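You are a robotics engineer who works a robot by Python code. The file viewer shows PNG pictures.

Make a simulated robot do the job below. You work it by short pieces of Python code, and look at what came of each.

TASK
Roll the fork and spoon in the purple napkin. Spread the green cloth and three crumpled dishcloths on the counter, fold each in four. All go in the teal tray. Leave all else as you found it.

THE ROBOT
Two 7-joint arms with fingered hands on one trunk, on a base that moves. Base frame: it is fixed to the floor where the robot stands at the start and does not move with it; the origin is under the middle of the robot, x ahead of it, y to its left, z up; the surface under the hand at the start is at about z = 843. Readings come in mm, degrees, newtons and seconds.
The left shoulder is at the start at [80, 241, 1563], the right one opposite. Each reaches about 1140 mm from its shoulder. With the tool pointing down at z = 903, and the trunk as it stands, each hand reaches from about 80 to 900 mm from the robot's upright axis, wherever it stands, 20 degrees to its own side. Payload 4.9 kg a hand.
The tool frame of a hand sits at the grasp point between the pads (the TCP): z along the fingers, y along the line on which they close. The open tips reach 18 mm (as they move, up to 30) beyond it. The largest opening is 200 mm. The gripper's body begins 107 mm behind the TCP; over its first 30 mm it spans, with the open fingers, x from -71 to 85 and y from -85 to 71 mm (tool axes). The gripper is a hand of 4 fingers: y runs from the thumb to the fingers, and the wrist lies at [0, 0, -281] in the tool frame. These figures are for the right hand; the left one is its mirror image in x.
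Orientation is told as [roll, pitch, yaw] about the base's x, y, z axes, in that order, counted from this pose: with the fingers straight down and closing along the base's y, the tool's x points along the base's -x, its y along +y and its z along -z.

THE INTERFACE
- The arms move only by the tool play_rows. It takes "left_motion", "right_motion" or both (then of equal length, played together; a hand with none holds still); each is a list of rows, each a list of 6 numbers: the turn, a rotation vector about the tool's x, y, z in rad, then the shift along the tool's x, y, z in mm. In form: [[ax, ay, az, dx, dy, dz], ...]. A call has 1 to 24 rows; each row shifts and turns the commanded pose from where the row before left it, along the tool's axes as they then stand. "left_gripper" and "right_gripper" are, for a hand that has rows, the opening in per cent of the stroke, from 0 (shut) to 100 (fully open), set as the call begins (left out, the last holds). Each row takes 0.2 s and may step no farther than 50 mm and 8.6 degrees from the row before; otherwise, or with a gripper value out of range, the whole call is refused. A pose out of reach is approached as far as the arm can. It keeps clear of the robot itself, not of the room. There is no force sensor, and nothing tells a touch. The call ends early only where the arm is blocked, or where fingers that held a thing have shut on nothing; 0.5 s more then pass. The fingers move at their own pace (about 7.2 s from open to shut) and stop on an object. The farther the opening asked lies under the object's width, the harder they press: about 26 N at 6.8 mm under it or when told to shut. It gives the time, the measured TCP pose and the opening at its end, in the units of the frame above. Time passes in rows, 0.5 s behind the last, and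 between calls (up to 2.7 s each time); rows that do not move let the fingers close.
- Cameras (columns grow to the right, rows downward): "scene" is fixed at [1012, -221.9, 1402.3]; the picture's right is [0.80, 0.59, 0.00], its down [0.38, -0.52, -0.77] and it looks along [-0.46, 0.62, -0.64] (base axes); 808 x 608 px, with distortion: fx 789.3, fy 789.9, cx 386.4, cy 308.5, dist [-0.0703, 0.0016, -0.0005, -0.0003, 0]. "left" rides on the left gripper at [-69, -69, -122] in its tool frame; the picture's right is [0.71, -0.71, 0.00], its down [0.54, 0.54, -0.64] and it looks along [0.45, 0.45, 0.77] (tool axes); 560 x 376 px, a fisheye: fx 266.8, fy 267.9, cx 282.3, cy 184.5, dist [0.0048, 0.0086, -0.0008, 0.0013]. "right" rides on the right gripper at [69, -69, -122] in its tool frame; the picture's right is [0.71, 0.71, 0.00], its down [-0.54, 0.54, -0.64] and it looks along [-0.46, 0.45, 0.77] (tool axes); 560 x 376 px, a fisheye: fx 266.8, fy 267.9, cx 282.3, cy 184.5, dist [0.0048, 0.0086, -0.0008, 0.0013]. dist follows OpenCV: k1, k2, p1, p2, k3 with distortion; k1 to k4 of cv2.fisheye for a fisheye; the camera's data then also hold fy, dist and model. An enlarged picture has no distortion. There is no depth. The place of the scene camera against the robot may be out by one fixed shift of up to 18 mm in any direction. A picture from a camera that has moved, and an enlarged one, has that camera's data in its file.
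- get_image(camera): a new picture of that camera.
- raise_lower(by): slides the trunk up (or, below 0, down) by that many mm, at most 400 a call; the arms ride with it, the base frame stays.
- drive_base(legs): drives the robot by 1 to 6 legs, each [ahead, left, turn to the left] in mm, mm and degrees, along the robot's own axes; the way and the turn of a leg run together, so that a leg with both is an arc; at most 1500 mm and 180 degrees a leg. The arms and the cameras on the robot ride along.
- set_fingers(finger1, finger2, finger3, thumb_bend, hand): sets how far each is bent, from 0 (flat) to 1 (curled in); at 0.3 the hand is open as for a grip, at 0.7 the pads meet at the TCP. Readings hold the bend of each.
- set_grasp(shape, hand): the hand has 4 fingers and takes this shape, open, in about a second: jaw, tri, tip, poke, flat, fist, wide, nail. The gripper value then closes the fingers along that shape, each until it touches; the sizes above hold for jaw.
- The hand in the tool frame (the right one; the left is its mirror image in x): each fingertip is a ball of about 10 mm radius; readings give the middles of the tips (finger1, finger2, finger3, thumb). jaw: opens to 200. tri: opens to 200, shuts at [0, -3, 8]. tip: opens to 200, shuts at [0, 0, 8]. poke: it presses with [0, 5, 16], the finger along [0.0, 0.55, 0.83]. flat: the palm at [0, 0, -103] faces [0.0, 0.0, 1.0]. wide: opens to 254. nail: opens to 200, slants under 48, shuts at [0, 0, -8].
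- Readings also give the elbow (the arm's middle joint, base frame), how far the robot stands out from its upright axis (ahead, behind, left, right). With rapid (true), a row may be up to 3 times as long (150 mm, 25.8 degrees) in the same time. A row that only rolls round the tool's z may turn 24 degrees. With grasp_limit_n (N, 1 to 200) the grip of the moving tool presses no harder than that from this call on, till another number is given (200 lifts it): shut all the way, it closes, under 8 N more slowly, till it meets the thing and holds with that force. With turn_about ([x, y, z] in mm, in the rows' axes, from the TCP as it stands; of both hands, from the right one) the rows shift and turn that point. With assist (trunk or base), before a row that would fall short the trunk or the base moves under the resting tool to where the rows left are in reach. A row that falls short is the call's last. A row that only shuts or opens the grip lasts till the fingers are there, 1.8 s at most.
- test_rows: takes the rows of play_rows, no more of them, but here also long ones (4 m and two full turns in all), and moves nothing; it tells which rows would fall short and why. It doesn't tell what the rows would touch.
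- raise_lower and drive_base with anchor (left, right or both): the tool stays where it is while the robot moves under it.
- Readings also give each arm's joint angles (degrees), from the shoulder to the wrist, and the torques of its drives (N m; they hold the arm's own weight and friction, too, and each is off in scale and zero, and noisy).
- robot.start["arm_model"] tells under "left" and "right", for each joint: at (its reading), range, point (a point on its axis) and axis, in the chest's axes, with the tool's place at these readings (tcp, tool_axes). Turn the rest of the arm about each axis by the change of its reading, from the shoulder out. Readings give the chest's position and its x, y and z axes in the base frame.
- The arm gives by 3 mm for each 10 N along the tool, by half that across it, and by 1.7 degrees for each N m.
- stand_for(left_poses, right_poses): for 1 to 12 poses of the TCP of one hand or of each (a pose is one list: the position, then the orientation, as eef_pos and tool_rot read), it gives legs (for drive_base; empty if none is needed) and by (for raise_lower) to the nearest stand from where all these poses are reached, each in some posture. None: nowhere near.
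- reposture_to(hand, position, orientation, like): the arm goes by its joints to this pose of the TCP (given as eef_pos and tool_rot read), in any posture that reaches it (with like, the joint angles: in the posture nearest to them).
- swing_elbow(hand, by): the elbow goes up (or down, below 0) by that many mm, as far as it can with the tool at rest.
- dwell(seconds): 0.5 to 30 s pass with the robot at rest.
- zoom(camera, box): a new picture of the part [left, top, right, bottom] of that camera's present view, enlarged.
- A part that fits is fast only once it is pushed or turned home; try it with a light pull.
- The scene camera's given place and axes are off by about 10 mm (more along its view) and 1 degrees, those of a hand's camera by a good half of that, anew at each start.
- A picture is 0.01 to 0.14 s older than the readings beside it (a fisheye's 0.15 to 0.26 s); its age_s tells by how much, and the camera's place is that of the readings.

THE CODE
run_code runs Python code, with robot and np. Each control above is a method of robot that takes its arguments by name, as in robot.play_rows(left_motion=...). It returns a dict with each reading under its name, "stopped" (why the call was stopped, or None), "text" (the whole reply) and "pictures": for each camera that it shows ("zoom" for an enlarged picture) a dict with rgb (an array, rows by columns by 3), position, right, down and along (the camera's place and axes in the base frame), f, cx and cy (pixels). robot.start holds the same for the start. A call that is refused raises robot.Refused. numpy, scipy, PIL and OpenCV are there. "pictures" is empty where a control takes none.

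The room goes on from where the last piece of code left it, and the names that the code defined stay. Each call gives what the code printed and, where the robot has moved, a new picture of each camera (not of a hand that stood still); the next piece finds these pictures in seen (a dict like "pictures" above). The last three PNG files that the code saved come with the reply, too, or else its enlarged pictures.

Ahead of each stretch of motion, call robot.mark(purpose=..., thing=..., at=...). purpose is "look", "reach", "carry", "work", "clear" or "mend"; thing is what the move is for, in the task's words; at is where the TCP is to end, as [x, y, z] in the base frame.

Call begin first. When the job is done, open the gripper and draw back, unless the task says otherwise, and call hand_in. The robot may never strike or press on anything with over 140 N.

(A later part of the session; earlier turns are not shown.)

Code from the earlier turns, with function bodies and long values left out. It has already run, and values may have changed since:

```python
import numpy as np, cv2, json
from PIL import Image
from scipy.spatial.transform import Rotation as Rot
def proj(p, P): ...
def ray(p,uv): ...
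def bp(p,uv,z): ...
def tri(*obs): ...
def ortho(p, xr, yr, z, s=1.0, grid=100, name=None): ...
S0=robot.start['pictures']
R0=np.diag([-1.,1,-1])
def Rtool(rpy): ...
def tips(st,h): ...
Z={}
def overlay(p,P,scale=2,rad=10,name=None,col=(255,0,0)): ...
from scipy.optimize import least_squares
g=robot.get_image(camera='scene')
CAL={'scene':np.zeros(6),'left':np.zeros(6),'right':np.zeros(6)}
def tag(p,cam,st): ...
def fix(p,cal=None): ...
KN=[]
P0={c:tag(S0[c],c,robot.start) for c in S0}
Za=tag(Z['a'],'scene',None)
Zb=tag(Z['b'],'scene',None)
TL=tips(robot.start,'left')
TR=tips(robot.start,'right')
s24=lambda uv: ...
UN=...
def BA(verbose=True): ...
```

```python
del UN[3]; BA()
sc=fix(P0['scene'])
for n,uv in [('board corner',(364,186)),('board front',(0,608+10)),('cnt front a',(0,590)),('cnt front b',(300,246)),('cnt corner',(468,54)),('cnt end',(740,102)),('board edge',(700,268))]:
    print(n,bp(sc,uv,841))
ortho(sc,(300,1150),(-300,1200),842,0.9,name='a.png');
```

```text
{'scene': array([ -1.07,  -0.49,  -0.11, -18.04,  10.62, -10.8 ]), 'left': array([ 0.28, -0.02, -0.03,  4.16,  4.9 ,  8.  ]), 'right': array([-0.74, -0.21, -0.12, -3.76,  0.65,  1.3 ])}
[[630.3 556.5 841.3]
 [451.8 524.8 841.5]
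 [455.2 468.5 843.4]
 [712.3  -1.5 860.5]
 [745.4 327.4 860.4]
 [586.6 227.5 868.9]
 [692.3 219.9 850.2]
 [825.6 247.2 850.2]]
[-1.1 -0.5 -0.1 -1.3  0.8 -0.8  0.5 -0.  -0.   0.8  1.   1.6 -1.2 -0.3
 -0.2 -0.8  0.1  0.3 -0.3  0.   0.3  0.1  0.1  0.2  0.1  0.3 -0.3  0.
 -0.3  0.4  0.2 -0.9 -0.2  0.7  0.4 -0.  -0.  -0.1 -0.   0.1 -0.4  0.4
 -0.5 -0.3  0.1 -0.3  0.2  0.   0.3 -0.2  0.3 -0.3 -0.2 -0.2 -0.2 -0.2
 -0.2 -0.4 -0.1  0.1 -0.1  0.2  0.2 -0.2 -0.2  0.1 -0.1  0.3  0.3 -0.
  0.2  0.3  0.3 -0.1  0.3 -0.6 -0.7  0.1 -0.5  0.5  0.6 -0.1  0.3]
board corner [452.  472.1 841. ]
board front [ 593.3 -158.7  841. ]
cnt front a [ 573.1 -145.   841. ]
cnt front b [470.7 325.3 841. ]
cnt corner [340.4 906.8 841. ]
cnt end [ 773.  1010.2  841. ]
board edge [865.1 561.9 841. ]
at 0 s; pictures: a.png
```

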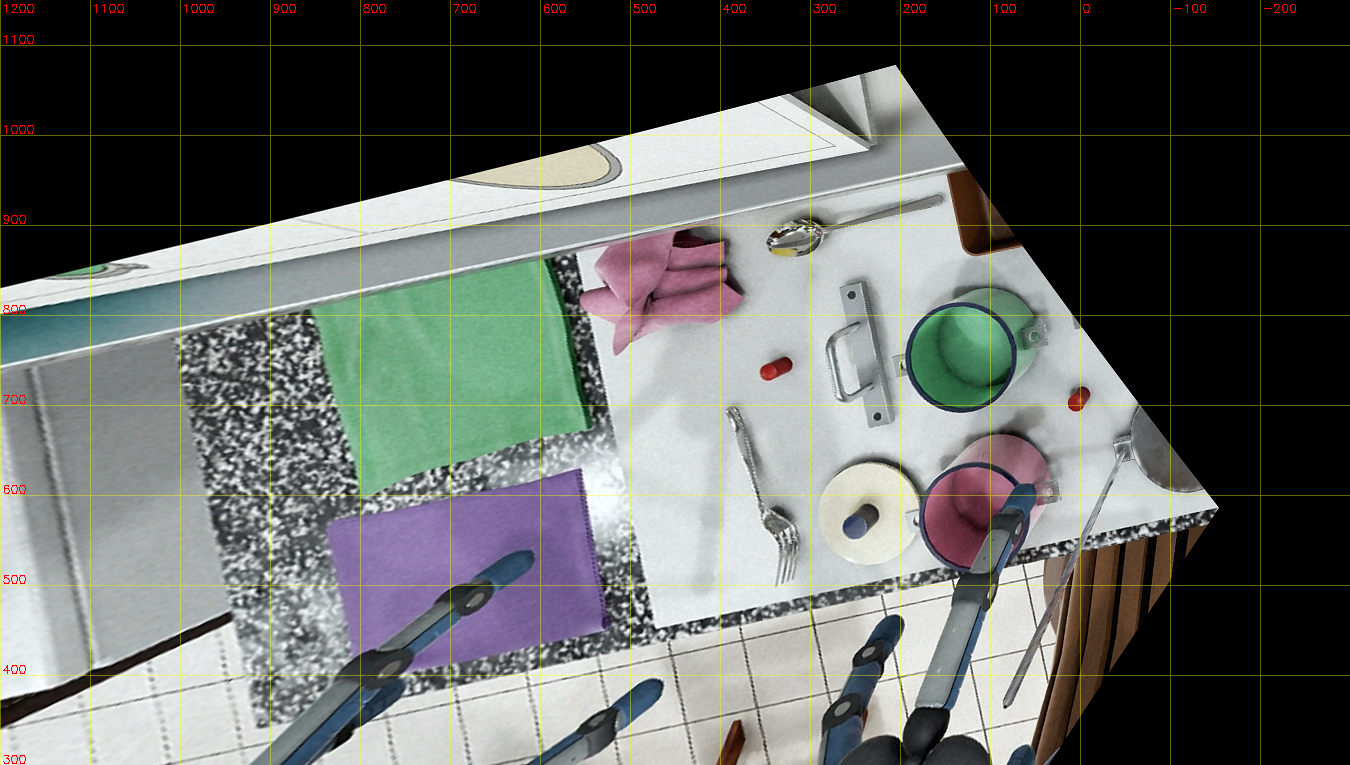

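```python
from scipy.spatial.transform import Slerp
TH=12.5
RC=Rot.from_euler('z',TH,degrees=True).as_matrix()
def B(p): return np.asarray(p,float)@RC.T      # counter -> base
def C(p): return np.asarray(p,float)@RC        # base -> counter
def ori(yaw=0,tu=0,tv=0):
    # fingers down, turned by yaw, then leaned so that the fingers point toward +u by tu and toward +v by tv (counter frame)
    rv=np.radians(np.array([tv,-tu,0.]))
    return Rot.from_rotvec(rv).as_matrix()@Rot.from_euler('z',yaw,degrees=True).as_matrix()@R0
ST=dict(robot.start); CMD={}; PIC={}; HIST=[]
def meas(h): return C(ST[h+'_eef_pos']), RC.T@Rtool(ST[h+'_tool_rot'])
def sync(h=None):
    for k in([h] if h else('left','right')): CMD[k]=meas(k)
sync()
def toC(p):
    q=dict(p)
    for k in('position','right','down','along'): q[k]=C(p[k])
    return q
def cam(p): return toC(fix(p))
def upd(r,quiet=False):
    for k,v in r.items():
        if k!='pictures': ST[k]=v
    for c,p in r.get('pictures',{}).items():
        if c!='zoom': PIC[c]=tag(p,c,ST)
    if r.get('stopped'): print('STOPPED',r['stopped'])
    return r
def snap(c):
    p=tag(robot.get_image(camera=c)['pictures'][c],c,ST);PIC[c]=p;return p
def zoom(c,box): return tag(robot.zoom(camera=c,box=[int(b) for b in box])['pictures']['zoom'],c,ST)
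def tipsC(h): return C(tips(ST,h))
def show(hs=('left','right')):
    for h in hs:
        p,R=meas(h);e=Rot.from_matrix(CMD[h][1].T@R).magnitude()
        print(h,'tcp',p.round(1),'err',(p-CMD[h][0]).round(1),round(np.degrees(e),1),'w',ST[h+'_width'],ST[h+'_shape'],'q',ST[h+'_joint angles'],'elbow',C(ST[h+'_elbow']).round())
    b=ST['robot x, y, heading'];print('t',ST['time_s'],'base',C([b[0],b[1],0])[:2].round(),round(b[2]-TH,1),'chest z',ST['chest position'][2])
def torows(start,poses):
    p,R=start;rows=[]
    for q,Q in poses:
        rows.append([float(a) for a in np.r_[Rot.from_matrix(R.T@Q).as_rotvec(),R.T@(q-p)]]);p,R=q,Q
    return rows
def dense(start,wps,blend=0):
    P=[start[0]]+[np.asarray(w[0],float) for w in wps];Rs=[start[1]]
    for w in wps: Rs.append(Rs[-1] if w[1] is None else w[1])
    ps=[P[0]];qs=[Rs[0]]
    for i in range(len(P)-1):
        rv=Rot.from_matrix(Rs[i].T@Rs[i+1]).as_rotvec()
        n=int(max(np.linalg.norm(P[i+1]-P[i])/2,np.degrees(np.linalg.norm(rv))/0.5,1))
        for t in np.arange(1,n+1)/n:
            ps.append(P[i]+t*(P[i+1]-P[i]));qs.append(Rs[i]@Rot.from_rotvec(rv*t).as_matrix())
    ps=np.array(ps)
    k=min(int(blend/2),(len(ps)-1)//2)
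    if k>0:
        e=np.vstack([2*ps[0]-ps[k:0:-1],ps,2*ps[-1]-ps[-2:-k-2:-1]]);w=np.hanning(2*k+3)[1:-1];w/=w.sum()
        ps=np.stack([np.convolve(e[:,j],w,'valid') for j in range(3)],-1)
    return ps,Rot.from_matrix(np.array(qs))
def cost(d,step,astep):
    ps,qs=d
    c=np.maximum(np.linalg.norm(np.diff(ps,axis=0),axis=1)/step,np.degrees((qs[:-1].inv()*qs[1:]).magnitude())/astep)+1e-6
    return np.r_[0,np.cumsum(c)]
def profile(L,n=None):
    if n is None: n=int(np.ceil(L+1.0-1e-3)) if L>1 else 1
    w=np.ones(n)
    if n>=3: w[0]=w[-1]=0.5
    return np.cumsum(w)/w.sum()
def sample(d,c,fr):
    ps,qs=d;s=np.clip(fr*c[-1],0,c[-1])
    P=np.stack([np.interp(s,c,ps[:,j]) for j in range(3)],-1);Q=Slerp(c,qs)(s).as_matrix()
    return list(zip(P,Q))
def plan(left=None,right=None,step=45,astep=8,blend=40,n=None):
    D={h:dense(CMD[h],w,blend) for h,w in(('left',left),('right',right)) if w}
    Cc={h:cost(D[h],step,astep) for h in D}
    L=max(c[-1] for c in Cc.values());fr=profile(L)
    if n and n>len(fr): fr=profile(L,n)
    return {h:sample(D[h],Cc[h],fr) for h in D}
def test(pl):
    n=len(next(iter(pl.values())));idx=np.unique(np.round(np.linspace(0,n-1,min(n,24))).astype(int))
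    r=robot.test_rows(**{h+'_motion':torows(CMD[h],[pl[h][i] for i in idx]) for h in pl});print(r['text']);return r
def play(pl,lg=None,rg=None,hold=0,**kw):
    pl={h:list(v)+[v[-1]]*hold for h,v in pl.items()}
    n=len(next(iter(pl.values())));k=int(np.ceil(n/24));cuts=np.round(np.linspace(0,n,k+1)).astype(int)
    for a,b in zip(cuts[:-1],cuts[1:]):
        args={h+'_motion':torows(CMD[h],pl[h][a:b]) for h in pl}
        if a==0:
            if lg is not None: args['left_gripper']=float(lg)
            if rg is not None: args['right_gripper']=float(rg)
        r=upd(robot.play_rows(**args,**kw));HIST.append(r['text'])
        for h in pl: CMD[h]=pl[h][b-1]
        if r['stopped'] or 'short' in r['text']:
            print(r['text'].split('time_s')[0]);sync();return r
    return r
def go(left=None,right=None,lg=None,rg=None,step=45,astep=8,blend=40,n=None,hold=0,**kw):
    return play(plan(left,right,step,astep,blend,n),lg,rg,hold,**kw)
def mark(purpose,thing,at): robot.mark(purpose=purpose,thing=thing,at=[float(round(a,1)) for a in B(at)])
def drive_to(u,v,hd=0,**kw):
    b=ST['robot x, y, heading'];t=B([u,v,0])[:2]-np.array(b[:2]);a=np.radians(b[2]);dth=np.radians(hd+TH-b[2])
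    t=np.array([[np.cos(a),np.sin(a)],[-np.sin(a),np.cos(a)]])@t
    if abs(dth)>1e-4: t=np.linalg.solve(np.array([[np.sin(dth),np.cos(dth)-1],[1-np.cos(dth),np.sin(dth)]])/dth,t)
    r=upd(robot.drive_base(legs=[[float(t[0]),float(t[1]),float(np.degrees(dth))]],**kw));sync();return r
def trunk(by,**kw):
    r=upd(robot.raise_lower(by=float(by),**kw));sync();return r
def top(p,ur,vr,z=842,s=1.0,grid=50,name=None): return ortho(cam(p),ur,vr,z,s,grid,name)
mark('look','teal tray',meas('right')[0]+[0,0,180])
r=trunk(180);show();print(r['text'])
pl=plan(left=[((540,250,1200),ori(-60-12.5,10))],right=[((520,-170,1330),ori(-15-12.5,25))])
print(len(pl['left']));test(pl);
```

```text
left tcp [ 603.2  310.8 1155.5] err [0. 0. 0.] 0.0 w 200.0 jaw q [18.4, 5.7, 5.8, 109.3, -0.6, -115.0, 65.6] elbow [ 215.  231. 1302.]
right tcp [ 572.8 -131.9 1168.3] err [0. 0. 0.] 0.0 w 200.0 jaw q [29.9, 43.5, -86.1, 98.1, 43.8, -98.5, -27.1] elbow [ 282. -431. 1420.]
t 2.8 base [1. 4.] -12.3 chest z 1742.3
time_s: 2.8
left_eef_pos: [521.6, 434.0, 1155.5]
left_tool_rot: [-0.1, 0.1, 0.0]
left_width: 200.0
left_shape: jaw
left_bend: [0.3, 0.3, 0.3, 0.3]
left_fingertips: [[-110.1, 0.6, 7.5], [-0.1, 109.9, 6.8], [110.6, 0.4, 7.7], [0.0, -109.9, 8.6]]
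left_joint angles: [18.4, 5.7, 5.8, 109.3, -0.6, -115.0, 65.6]
left_joint torques: [-0.39, 19.39, -0.45, 12.28, -0.06, -0.14, -0.03]
left_elbow: [160.0, 272.0, 1302.0]
right_eef_pos: [587.8, -4.8, 1168.3]
right_tool_rot: [-0.1, 0.1, 0.0]
right_width: 200.0
right_shape: jaw
right_bend: [0.3, 0.3, 0.3, 0.3]
right_fingertips: [[109.6, -0.2, 8.5], [-0.7, 109.3, 8.1], [-109.6, -0.1, 8.4], [0.4, -110.1, 8.5]]
right_joint angles: [29.9, 43.5, -86.1, 98.1, 43.8, -98.5, -27.1]
right_joint torques: [0.31, 23.78, 10.86, 9.2, 0.18, -0.17, -0.04]
right_elbow: [369.0, -360.0, 1420.0]
trunk travel left (down, up): [-761.0, 79.0]
robot x, y, heading: [0.3, 3.9, 0.2]
stands out: [710.0, 300.0, 560.0, 440.0]
chest position: [6.7, 1.2, 1742.3]
chest axes: [[1.0, -0.0001, -0.0038], [0.0001, 1.0, -0.0007], [0.0038, 0.0007, 1.0]]
9
every row is in reach
left fingertips at the last pose, as now bent (base frame): [[527.0, 265.0, 1199.0], [566.0, 415.0, 1212.0], [418.0, 456.0, 1188.0], [379.0, 306.0, 1175.0]]
right fingertips at the last pose, as now bent (base frame): [[450.0, -24.0, 1283.0], [570.0, 50.0, 1346.0], [642.0, -84.0, 1365.0], [522.0, -159.0, 1302.0]]
at 3 s; pictures: scene, right, left
```

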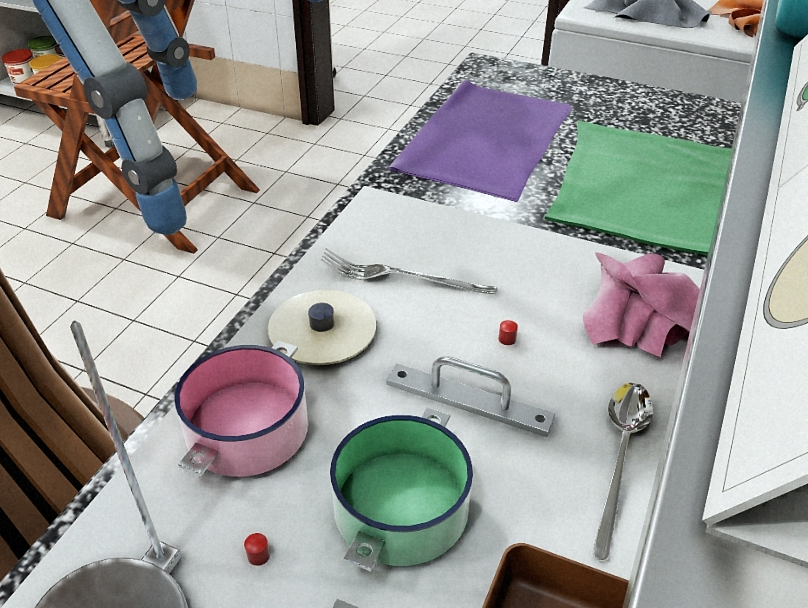

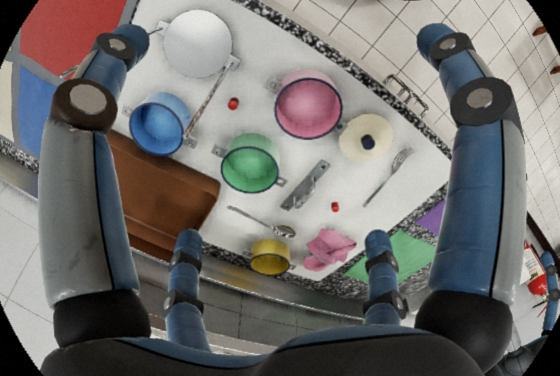

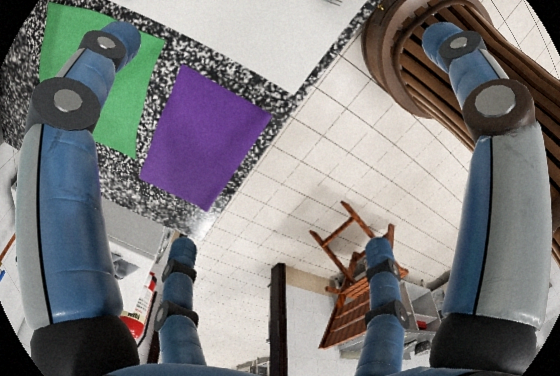

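```python
P1=dict(PIC)
sc=cam(P1['scene'])
print([bp(sc,uv,0) for uv in[(255,190),(192,252),(55,217)]])
print('chair arm',tri((sc,(213,52)),(cam(P1['left']),(333,270))))
play(pl);show()
P2=dict(PIC)
```

```text
Traceback (most recent call last):
  File "code11", line 3, in <module>
    sc=cam(P1['scene'])
           ~~^^^^^^^^^
KeyError: 'scene'
at 3 s; pictures: none, as the robot has not moved
```

```python
def take():
    for c,p in seen.items():
        if c!='zoom': PIC[c]=tag(p,c,ST)
    return dict(PIC)
def snaps(cs=('scene','left','right')): return {c:snap(c) for c in cs}
P1=snaps()
sc=cam(P1['scene'])
print([bp(sc,uv,0) for uv in[(255,190),(192,252),(55,217)]])
play(pl);show();print(HIST[-1])
```

```text
[array([-354.7, 1399.4,    0. ]), array([-351.4, 1036.6,    0. ]), array([-859. , 1017.2,    0. ])]
left tcp [ 536.8  249.8 1202. ] err [-3.2 -0.2  2. ] 0.3 w 200.0 jaw q [14.7, -7.4, 2.9, 129.7, 1.4, -112.0, 13.4] elbow [ 113.  220. 1294.]
right tcp [ 517.1 -170.9 1331.6] err [-2.9 -0.9  1.6] 0.2 w 200.0 jaw q [49.1, 40.4, -93.6, 134.8, 25.3, -107.0, -8.9] elbow [ 199. -487. 1401.]
t 5.6 base [1. 4.] -12.3 chest z 1742.8
time_s: 5.6
left_eef_pos: [470.0, 360.1, 1202.0]
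left_tool_rot: [9.7, -3.1, -60.0]
left_width: 200.0
left_shape: jaw
left_bend: [0.3, 0.3, 0.3, 0.3]
left_fingertips: [[-110.1, 0.6, 7.5], [-0.1, 109.9, 6.8], [110.6, 0.4, 7.7], [0.0, -109.9, 8.6]]
left_joint angles: [14.7, -7.4, 2.9, 129.7, 1.4, -112.0, 13.4]
left_joint torques: [-0.46, 11.49, -0.93, 11.49, -0.12, 0.29, -0.03]
left_elbow: [63.0, 239.0, 1294.0]
right_eef_pos: [541.8, -54.9, 1331.6]
right_tool_rot: [12.3, -22.1, -17.4]
right_width: 200.0
right_shape: jaw
right_bend: [0.3, 0.3, 0.3, 0.3]
right_fingertips: [[109.6, -0.2, 8.5], [-0.7, 109.3, 8.1], [-109.6, -0.1, 8.4], [0.4, -110.1, 8.5]]
right_joint angles: [49.1, 40.4, -93.6, 134.8, 25.3, -107.0, -8.9]
right_joint torques: [0.48, 16.08, 9.59, 8.26, -0.62, 0.38, -0.2]
right_elbow: [300.0, -432.0, 1401.0]
left joints allow a turn about the tool's z of: [190.0, -160.0]
right joints allow a turn about the tool's z of: [220.0, -240.0]
trunk travel left (down, up): [-761.0, 79.0]
robot x, y, heading: [0.3, 3.9, 0.2]
stands out: [660.0, 300.0, 470.0, 520.0]
chest position: [4.6, -0.0, 1742.8]
chest axes: [[1.0, -0.0001, -0.0026], [0.0001, 1.0, 0.0], [0.0026, 0.0, 1.0]]
at 6 s; pictures: scene, right, left
```

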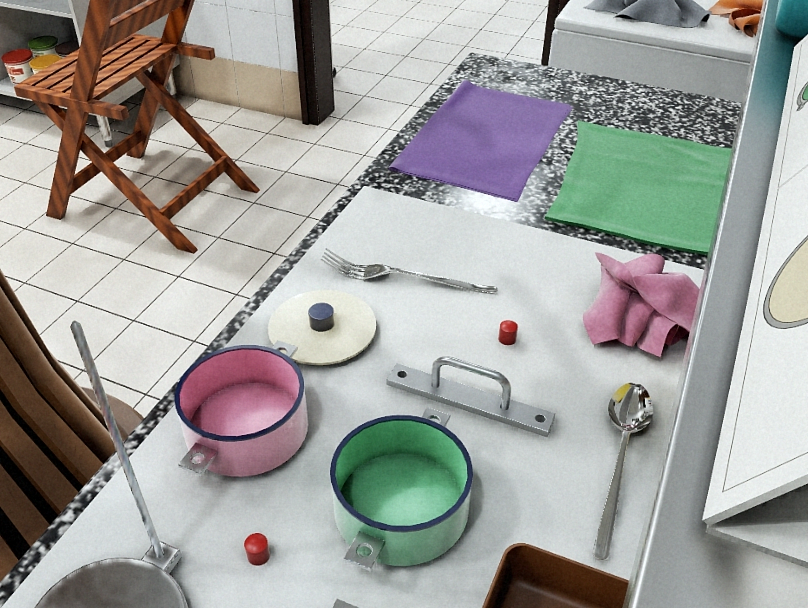

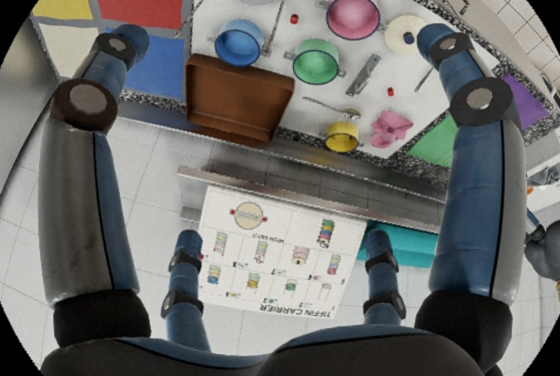

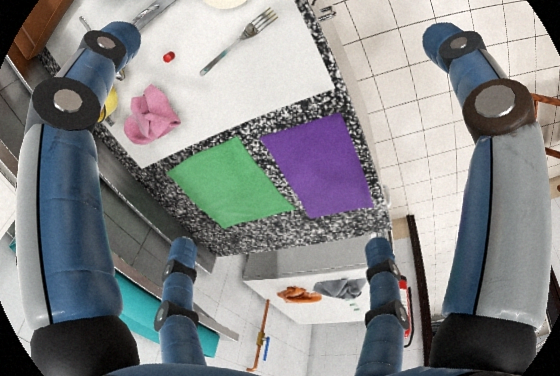

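```python
P2=take()
Z2r=zoom('right',[290,160,460,330]);Z2l=zoom('left',[60,200,400,376]);Z2l2=zoom('left',[120,70,400,270])
```

```text
at 6 s; pictures: 022_zoom.png, 023_zoom.png, 024_zoom.png
```

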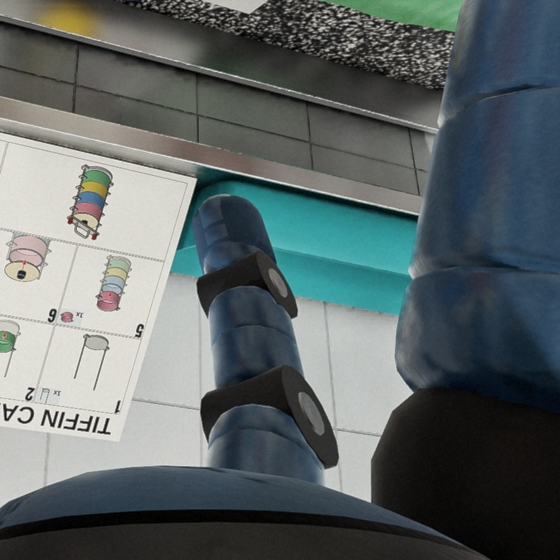

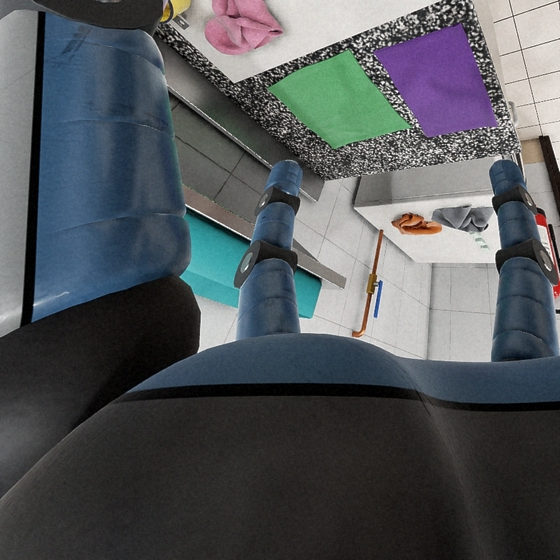

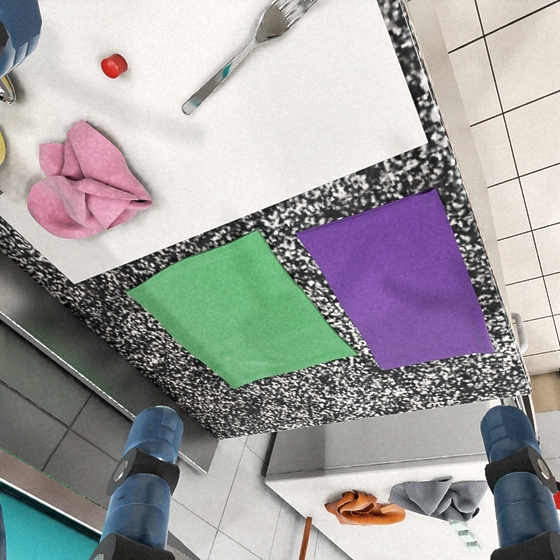

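```python
mark('reach','fork',(680,500,1330))
r=drive_to(140,540);show();print(r['text'][:300])
```

```text
left tcp [ 612.9  888.8 1202.7] err [0. 0. 0.] 0.0 w 200.0 jaw q [14.7, -7.4, 2.9, 129.6, 1.4, -112.0, 13.4] elbow [ 206.  772. 1294.]
right tcp [ 682.1  473.2 1331.6] err [0. 0. 0.] 0.0 w 200.0 jaw q [49.0, 40.5, -93.6, 134.8, 25.3, -107.0, -8.9] elbow [ 439.   99. 1401.]
t 9.2 base [145. 535.] -0.2 chest z 1742.8
time_s: 9.2
left_eef_pos: [406.0, 1000.4, 1202.7]
left_tool_rot: [9.7, -3.0, -47.8]
left_width: 200.0
left_shape: jaw
left_bend: [0.3, 0.3, 0.3, 0.3]
left_fingertips: [[-110.1, 0.6, 7.5], [-0.1, 109.9, 6.8], [110.6, 0.4, 7.7], [0.0, -109.9, 8.6]]
left_joint angles: [14.7, -7.4, 2.9, 129.6, 1.4, -112
at 9 s; pictures: scene, right, left
```

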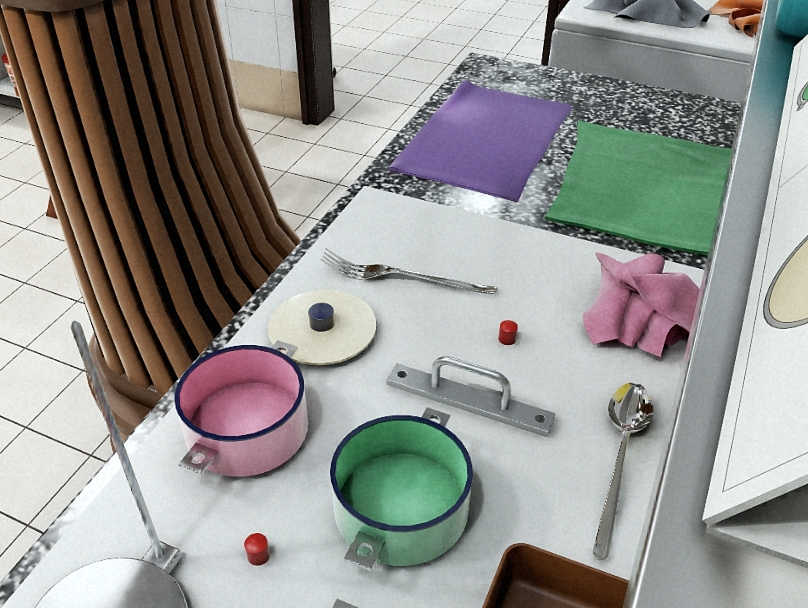

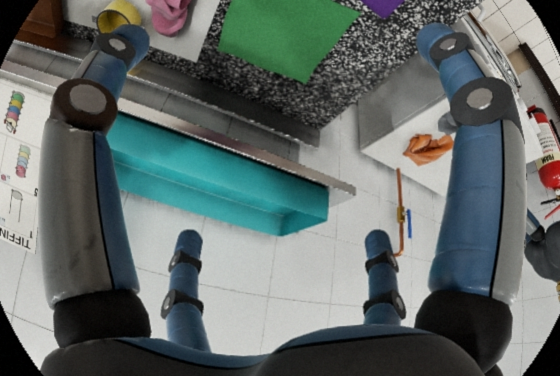

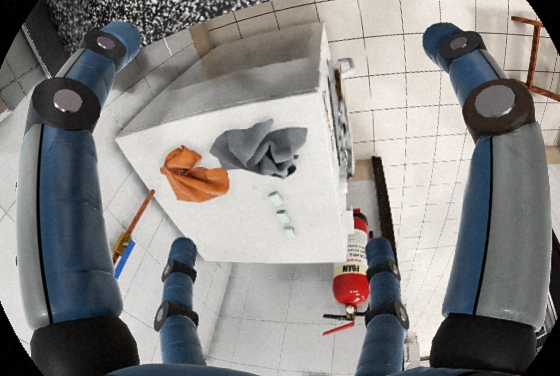

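```python
P3=take()
Z3r=zoom('right',[90,40,370,300]);Z3l=zoom('left',[110,20,380,290]);Z3s=zoom('scene',[540,0,808,200])
```

```text
at 9 s; pictures: 027_zoom.png, 028_zoom.png, 029_zoom.png
```

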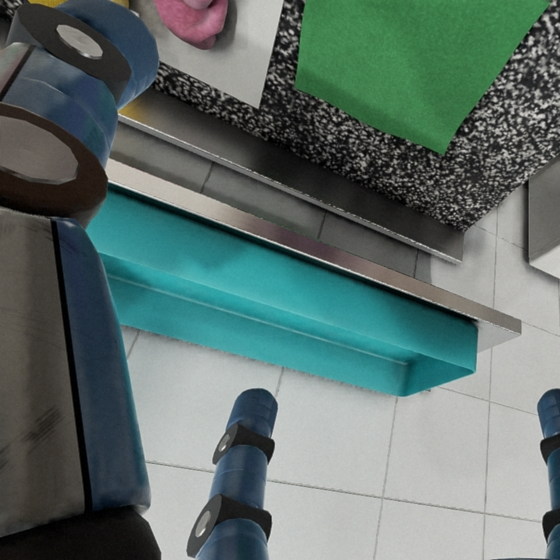

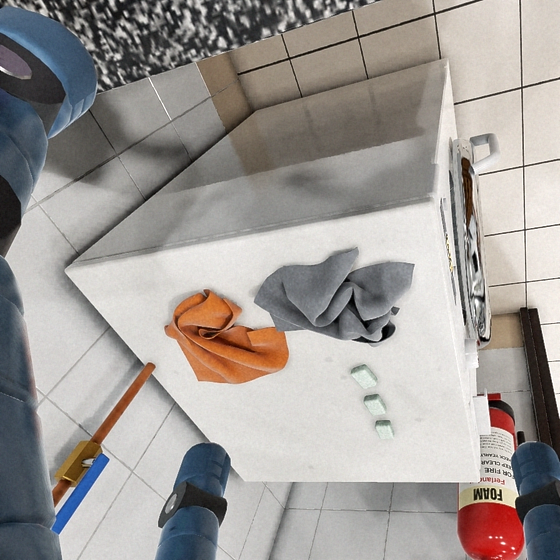

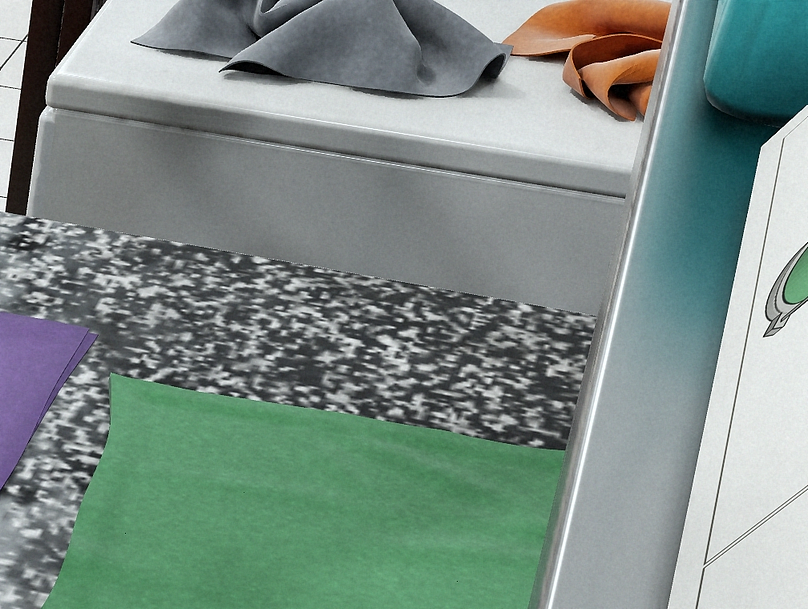

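```python
def T(*obs): 
    X,r=tri(*[(cam(p),uv) for p,uv in obs]);return X,r
UN+=[dict(obs=[(Z3r,(295,89),2),(Z2l2,(127,293),1.5)],z=(846,3)),
     dict(obs=[(Z3r,(443,156),2),(Z2l2,(232,388),1.5)],z=(846,3)),
     dict(obs=[(Z3r,(259,108),1.5),(Z2l2,(76,284),1.5)],z=(843,1)),
     dict(obs=[(Z3s,(111,375),2),(Z2l2,(357,356),1.5)],z=(846,3)),
     dict(obs=[(Z3s,(96,334),2),(Z2l2,(383,369),1.5)],z=(842,3)),
     dict(obs=[(Za,(286,561),3),(Z2l2,(427,144),1.5),(P1['left'],(293,94),1)],z=(843,1)),
     dict(obs=[(Za,(377,493),3),(Z2l2,(436,187),1.5),(P1['left'],(271,115),1)],z=(842,3)),
     dict(obs=[(P0['scene'],(508,326),1),(Z2l2,(112,68),2),(P1['right'],(335,208),1),(P2['right'],(391,92),1)],z=None),
     dict(obs=[(Z3s,(131,41),2),(Z3l,(414,264),2)],z=None),
     dict(obs=[(Z3s,(220,70),2),(Z3l,(358,247),2)],z=None),
     dict(obs=[(Z3r,(521,333),2),(Z2l,(345,288),2)],z=None)]
BA()
print('shelf end top',T((Z3r,(521,333)),(Z2l,(345,288))))
print('tray LF top',T((Z3r,(476,372)),(Z2l,(311,318))))
print('tray LF bot',T((Z3r,(477,322)),(Z2l,(322,283))))
print('washer',T((Z3l,(436,194)),(Z3s,(48,78))),T((Z3l,(66,270)),(Z2l2,(264,480))))
for u in UN: print(T(*[(p,uv) for p,uv,s in u['obs']]))
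```

```text
{'scene': array([ -1.09,  -0.57,   0.03, -16.95,  11.52,  -9.28]), 'left': array([ 0.11,  0.19, -0.24,  3.84,  5.11,  8.74]), 'right': array([-0.67, -0.74, -0.05, -2.3 ,  1.14,  1.65])}
[[ 629.3  558.   840.6]
 [ 450.3  526.   840.7]
 [ 454.3  469.1  843. ]
 [ 713.6   -1.5  861.4]
 [ 746.3  326.6  862.1]
 [ 587.5  227.   869.7]
 [ 693.4  219.5  851.5]
 [ 826.7  246.5  852.4]
 [ 933.5  619.9  845.7]
 [ 860.3  868.1  845.8]
 [1013.8  592.9  843. ]
 [ 600.4  789.1  847. ]
 [ 569.4  836.2  841.1]
 [ 454.8  470.1  842.9]
 [ 452.2  524.   841.6]
 [ 745.6  328.4  860.6]
 [ 416.3 1189.8  856.2]
 [ 486.2 1168.3  859.5]
 [ 759.1  959.6 1172. ]]
[-1.1 -0.6  0.  -1.2  0.8 -0.7  0.2  0.3 -0.4  0.8  1.   1.7 -1.1 -1.2
 -0.1 -0.5  0.2  0.3 -0.4  0.3  0.5  0.3  0.3  0.2  0.1  0.4 -0.3 -0.1
 -0.5  0.4 -0.2 -0.9 -0.4  0.4  0.2 -0.2 -0.1 -0.2  0.3  0.1 -0.4  0.4
 -0.6 -0.3  0.1 -0.5  0.1  0.1  0.2 -0.2  0.2 -0.3 -0.4 -0.3 -0.3 -0.3
 -0.4 -0.6 -0.2 -0.1 -0.2 -0.   0.  -0.2 -0.2  0.1 -0.1  0.3  0.3 -0.
  0.2  0.5  0.5 -0.1  0.5 -0.6 -0.7  0.1 -0.5  0.4  0.5 -0.1  0.3  0.1
 -0.2 -0.1  0.2 -0.1 -0.5  0.1  0.4  0.1 -0.1 -0.1  0.   0.1  0.  -0.
  0.3 -0.1  0.5 -1.4  0.3 -0.  -0.1 -0.2 -0.1 -0.3  0.8 -0.2 -0.1 -0.9
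  0.7  0.5 -0.1  0.   0.3 -0.7  0.7  1.5  0.4 -0.1  0.1  0.1  0.  -0.2
  0.5 -0.4 -0.3  0.8 -0.1  0.  -0.2  0.1 -0.4  0.1 -0.8  0.5  0.2 -0.1
 -0.3  0.1]
shelf end top (array([ 948.6,  773.1, 1171.8]), array([1., 1.]))
tray LF top (array([ 968. ,  715.1, 1238.9]), array([0.7, 0.7]))
tray LF bot (array([ 949.8,  697.9, 1181. ]), array([1.7, 1.7]))
washer (array([626.8, 991.9, 853.7]), array([3.9, 3.9])) (array([1181.1, 1000.3,  847.7]), array([1.3, 1.3]))
(array([735.2, 409. , 840.1]), array([0.3, 0.3]))
(array([552.9, 417.2, 839.6]), array([0.4, 0.4]))
(array([545.1, 359.6, 843.1]), array([0.2, 0.2]))
(array([ 696.4, -155.8,  861.3]), array([0.3, 0.3]))
(array([799.4, 157.2, 861.8]), array([0.5, 0.5]))
(array([622.8,  94.3, 869.5]), array([0.7, 0.7]))
(array([724.5,  64.6, 851.8]), array([1., 1.]))
(array([860.5,  61.5, 851.9]), array([0.8, 0.8]))
(array([1046.5,  403.3,  844.9]), array([0.5, 0.5]))
(array([1029.9,  663.2,  843.3]), array([1.2, 1.2]))
(array([1117.7,  359.4,  843.2]), array([0.3, 0.3]))
(array([757.7, 641.2, 848.3]), array([2., 2.]))
(array([736.9, 694.8, 840.1]), array([0.2, 0.2]))
(array([546. , 361. , 842.4]), array([1.3, 1. , 1.2]))
(array([555. , 414.7, 840.1]), array([1.2, 1.6, 2.1]))
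(array([799. , 159.4, 860.1]), array([0.4, 0.5, 1.6, 2. ]))
(array([ 663.8, 1071.6,  856. ]), array([0.4, 0.4]))
(array([ 726.8, 1035.6,  858.7]), array([1.4, 1.4]))
(array([ 948.6,  773.1, 1171.8]), array([1., 1.]))
at 9 s; pictures: none, as the robot has not moved
```

```python
for z in(1230,1240,1250): print(z,[bp(cam(Z3r),uv,z) for uv in[(476,372),(402,397),(130,327),(103,255)]], bp(cam(Z2r),(170,272),z),bp(cam(Z2r),(410,317),z))
print('bottom',bp(cam(Z2r),(197,188),1172),bp(cam(Z3s),(707,100),1176),bp(cam(Z3r),(477,322),1172), 'card',bp(cam(Z2r),(196,178),1172),bp(cam(P0['scene']),(703,519),1172))
print('shelf edge',bp(cam(P0['scene']),(628,608),1170),bp(cam(P0['scene']),(762,0),1170),bp(cam(Z3r),(110,183),1170))
print('counter back',bp(cam(Z3r),(463,231),840),bp(cam(Z3r),(160,90),840))
a=top(P3['right'],(850,1250),(100,850),1239,1.2);b=top(P2['right'],(850,1250),(100,850),1239,1.2)
Image.fromarray(np.vstack([a,b])).save('a.png')
top(Z3l,(550,1250),(900,1650),852,1.2,name='b.png')
Zf=zoom('scene',[300,200,700,590])
top(Zf,(520,1000),(-100,400),846,2,name='c.png');
```

```text
1230 [array([ 988.5,  730.4, 1230. ]), array([1204.9,  731.2, 1230. ]), array([1201.8,  304.4, 1230. ]), array([ 981.4,  299.7, 1230. ])] [1223.8  294.5 1230. ] [1223.4  701.9 1230. ]
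1240 [array([ 963.6,  712.3, 1240. ]), array([1167.5,  713.1, 1240. ]), array([1164.6,  310.9, 1240. ]), array([ 956.9,  306.5, 1240. ])] [1175.2  265.9 1240. ] [1174.8  649.7 1240. ]
1250 [array([ 938.7,  694.2, 1250. ]), array([1130. ,  694.9, 1250. ]), array([1127.3,  317.4, 1250. ]), array([ 932.4,  313.3, 1250. ])] [1126.5  237.3 1250. ] [1126.2  597.5 1250. ]
bottom [1023.6  210.4 1172. ] [ 959.3  199.9 1176. ] [ 962.5  708.6 1172. ] card [ 992.9  189.7 1172. ] [ 961.  -244.4 1172. ]
shelf edge [ 944.5 -284.4 1170. ] [ 946.2  282.1 1170. ] [ 956.3  285.8 1170. ]
counter back [1184.1  816.6  840. ] [1181.2  209.   840. ]
at 9 s; pictures: a.png, b.png, c.png
```

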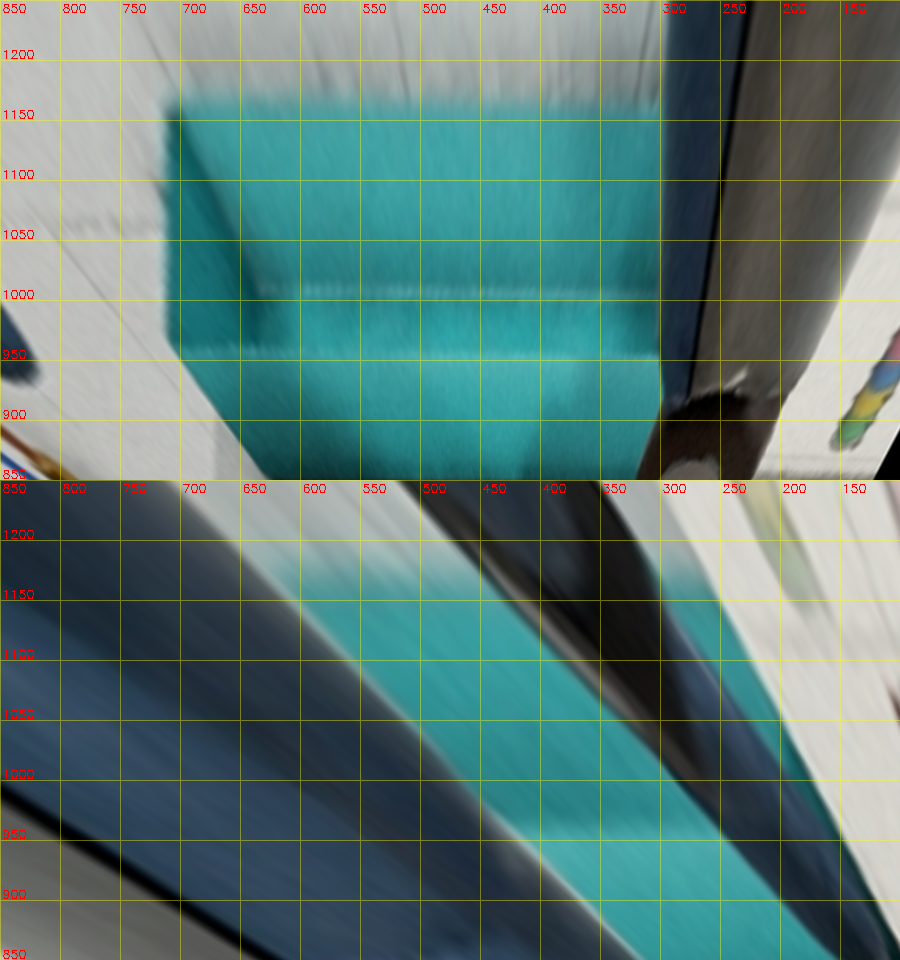

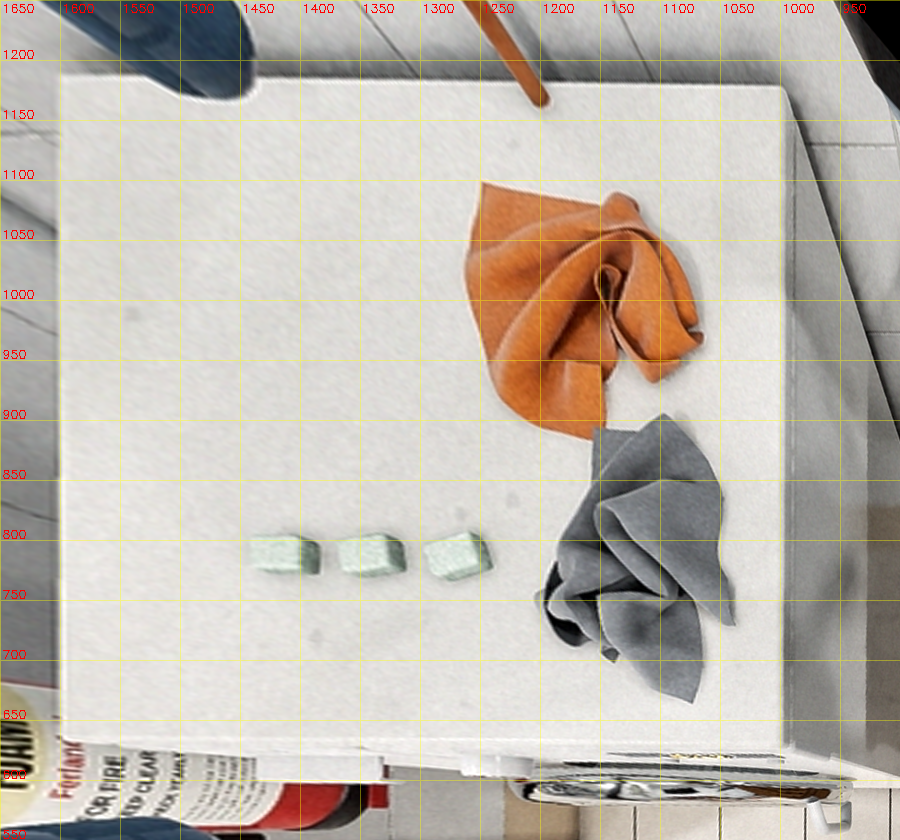

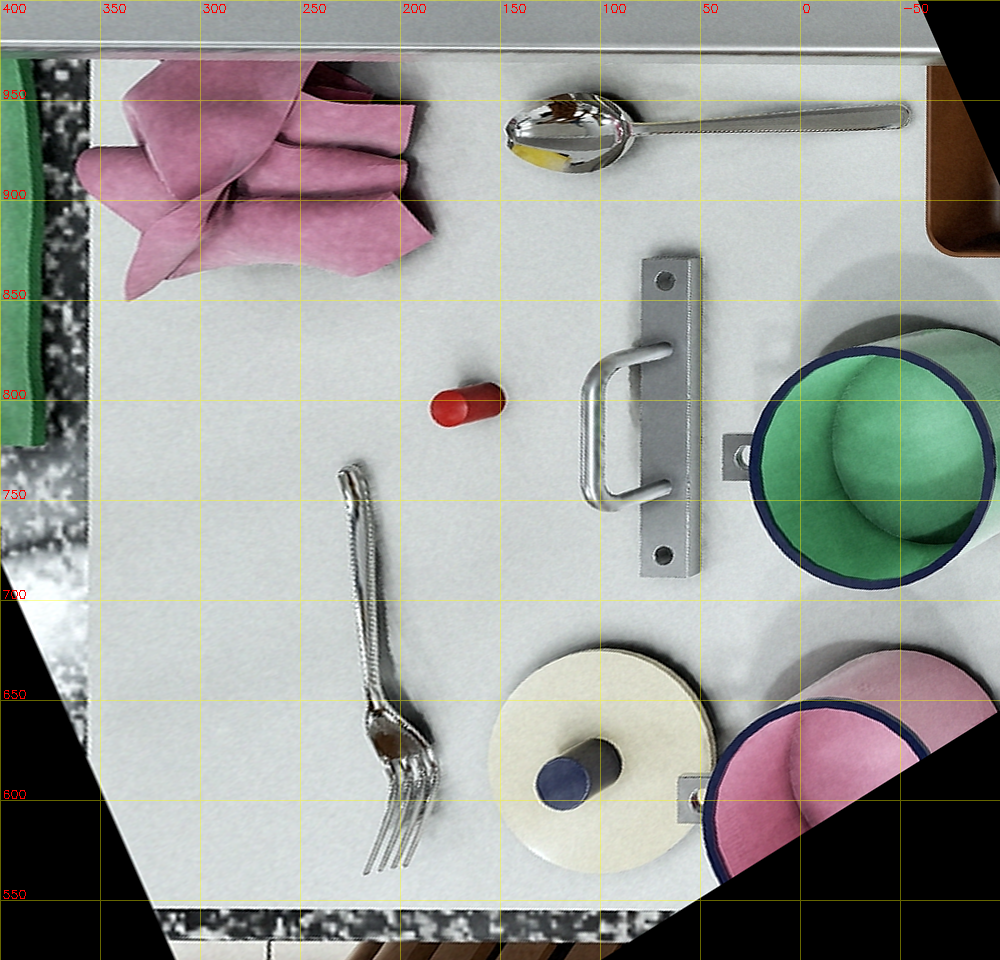

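```python
print('fork end',T((Zf,proj(cam(Zf),(765,226,846))[0]),(Z2l2,(187,111))))
print('fork neck',T((Zf,proj(cam(Zf),(650,213,846))[0]),(Z2l2,(256,42))))
print('tines',T((Zf,proj(cam(Zf),(565,208,846))[0]),(P2['left'],(272.5,13))))
a=top(P2['left'],(520,1000),(0,400),846,2);b=top(P1['right'],(520,1000),(-100,400),846,2)
Image.fromarray(np.hstack([a,b])).save('a.png')
Zk=zoom('scene',[310,210,510,330]);Zsp=zoom('scene',[500,370,720,570])
mark('reach','fork',(665,213,860))
r=upd(robot.set_grasp(shape='tip',hand='right'));print(ST['right_fingertips'],ST['right_bend'],ST['right_width'])
```

```text
fork end (array([764.8, 226.5, 845.5]), array([0.1, 0.1]))
fork neck (array([654.4, 204. , 854.2]), array([0.5, 0.5]))
tines (array([578.8, 187. , 865.4]), array([1.5, 1.5]))
[[143.6, 0.4, -12.3], [-0.7, 109.3, 8.1], [-144.3, -0.7, -12.4], [0.4, -110.1, 8.5]] [0.0, 0.3, 0.0, 0.3] 200.0
at 10 s; pictures: scene, a.png
```

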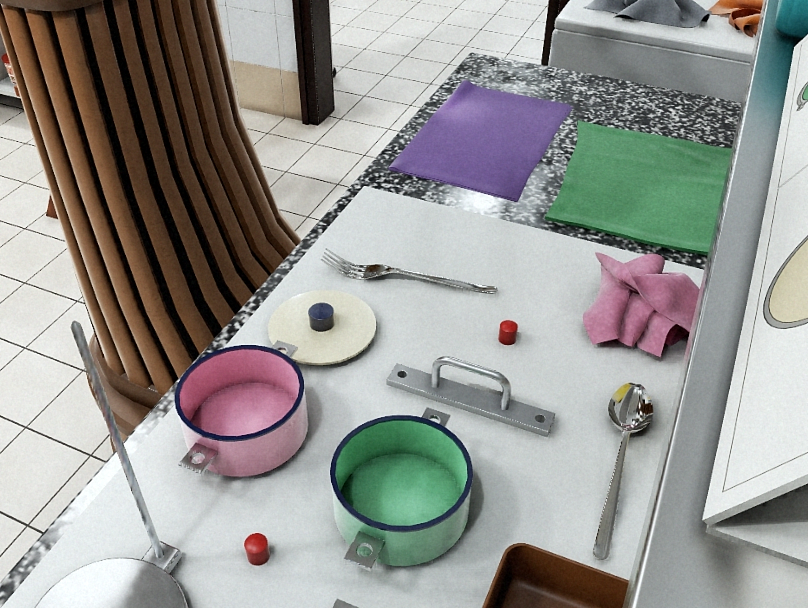

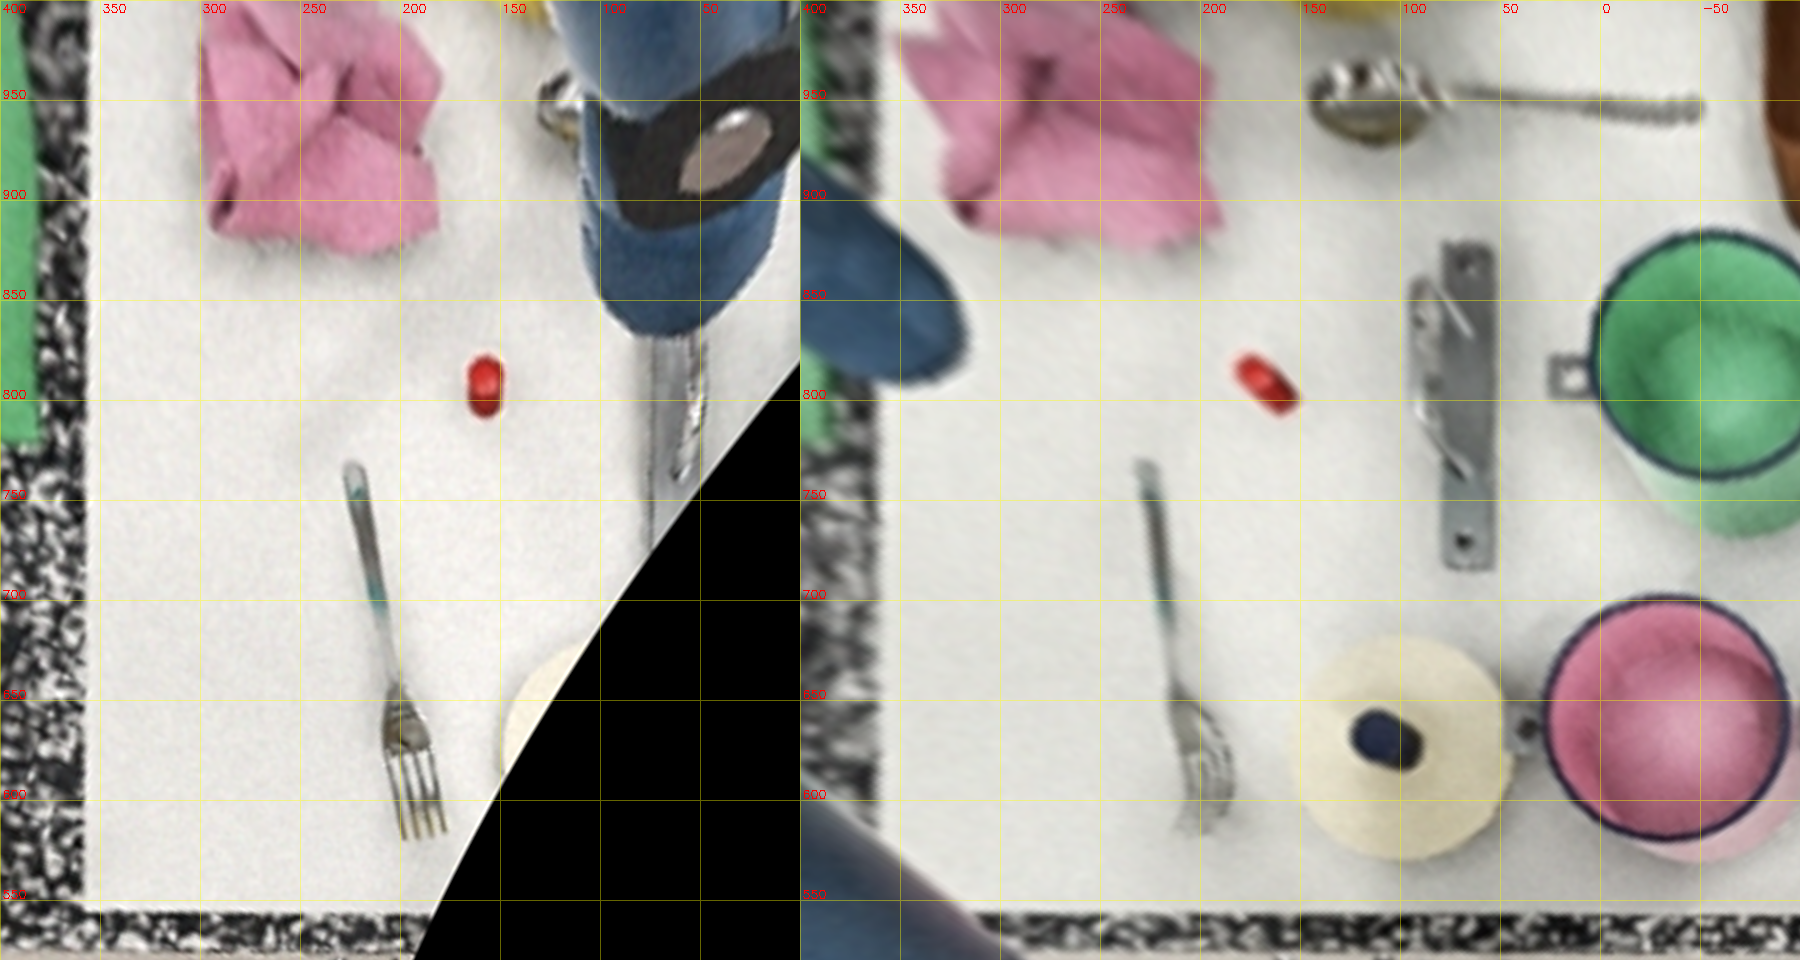

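```python
trunk(-160)
pl=plan(right=[((668,206.5,935),ori(11.8))],step=25,astep=5)
print(len(pl['right']));test(pl)
test({'right':[((938,55,853),ori(-90,15))]})
play(pl,rg=18,hold=2);show();print(ST['right_fingertips'],ST['right_bend'])
```

```text
16
every row is in reach
right fingertips at the last pose, as now bent (base frame): [[478.0, 287.0, 945.0], [564.0, 445.0, 926.0], [739.0, 405.0, 945.0], [654.0, 246.0, 926.0]]
every row is in reach
right fingertips at the last pose, as now bent (base frame): [[872.0, 396.0, 863.0], [1010.0, 280.0, 873.0], [934.0, 117.0, 863.0], [804.0, 234.0, 816.0]]
left tcp [ 613.1  889.7 1042.5] err [ 0.3 -1.3 -0.2] 0.1 w 200.0 jaw q [15.1, -7.3, 2.4, 129.6, 1.3, -112.0, 13.4] elbow [ 207.  772. 1134.]
right tcp [669.5 206.8 934. ] err [ 1.5  0.3 -1. ] 0.1 w 36.0 tip q [74.6, 54.7, -114.3, 106.1, 48.6, -80.6, -59.2] elbow [ 348.  -41. 1310.]
t 17.2 base [145. 535.] -0.2 chest z 1582.9
[[146.0, -0.2, -13.2], [0.1, 26.7, 7.6], [-146.4, 0.0, -12.8], [0.2, -27.2, 7.8]] [0.0, 0.63, 0.0, 0.63]
at 17 s; pictures: scene, right, left
```

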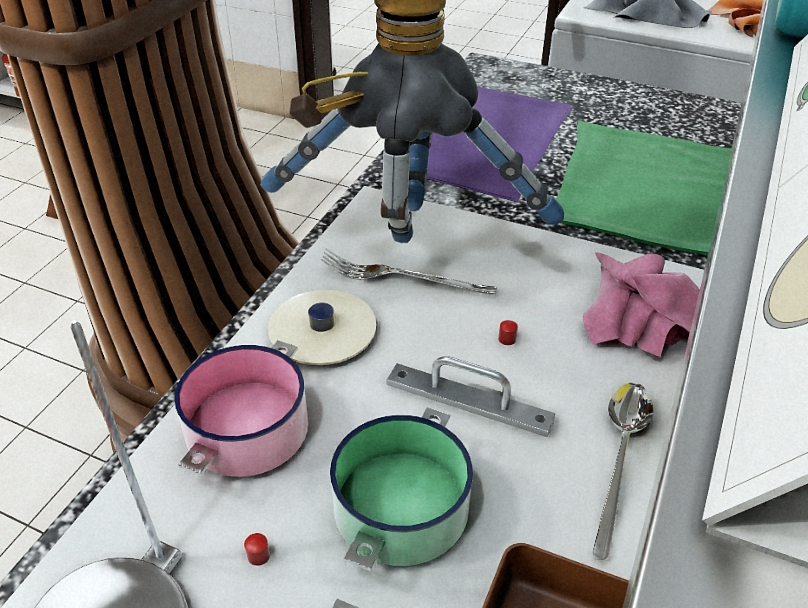

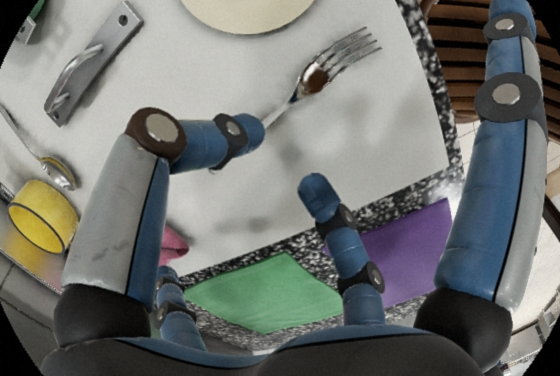

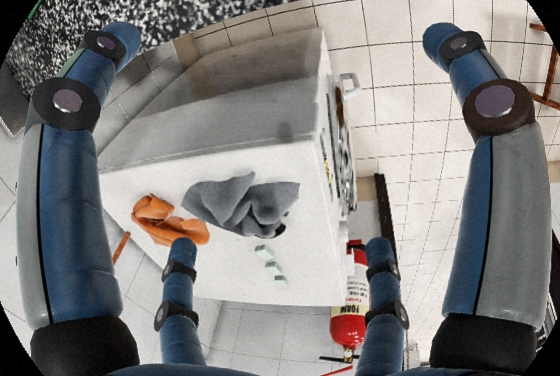

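```python
P4=take()
Z4=zoom('right',[190,20,400,230])
def ov(p,P,scale=1.5,rad=10,name=None): return overlay(cam(p),P,scale,rad,name)
ov(Z4,tipsC('right')[[1,3]],name='a.png')
print(T((Zf,proj(cam(Zf),(650,213,846))[0]),(P4['right'],(293,98))))
top(Z4,(560,780),(130,290),854,4,grid=20,name='b.png');
Z4s=zoom('scene',[250,0,580,260]);ov(Z4s,tipsC('right'),name='c.png');
```

```text
(array([655.7, 200.7, 856.8]), array([0.3, 0.3]))
at 17 s; pictures: a.png, b.png, c.png
```

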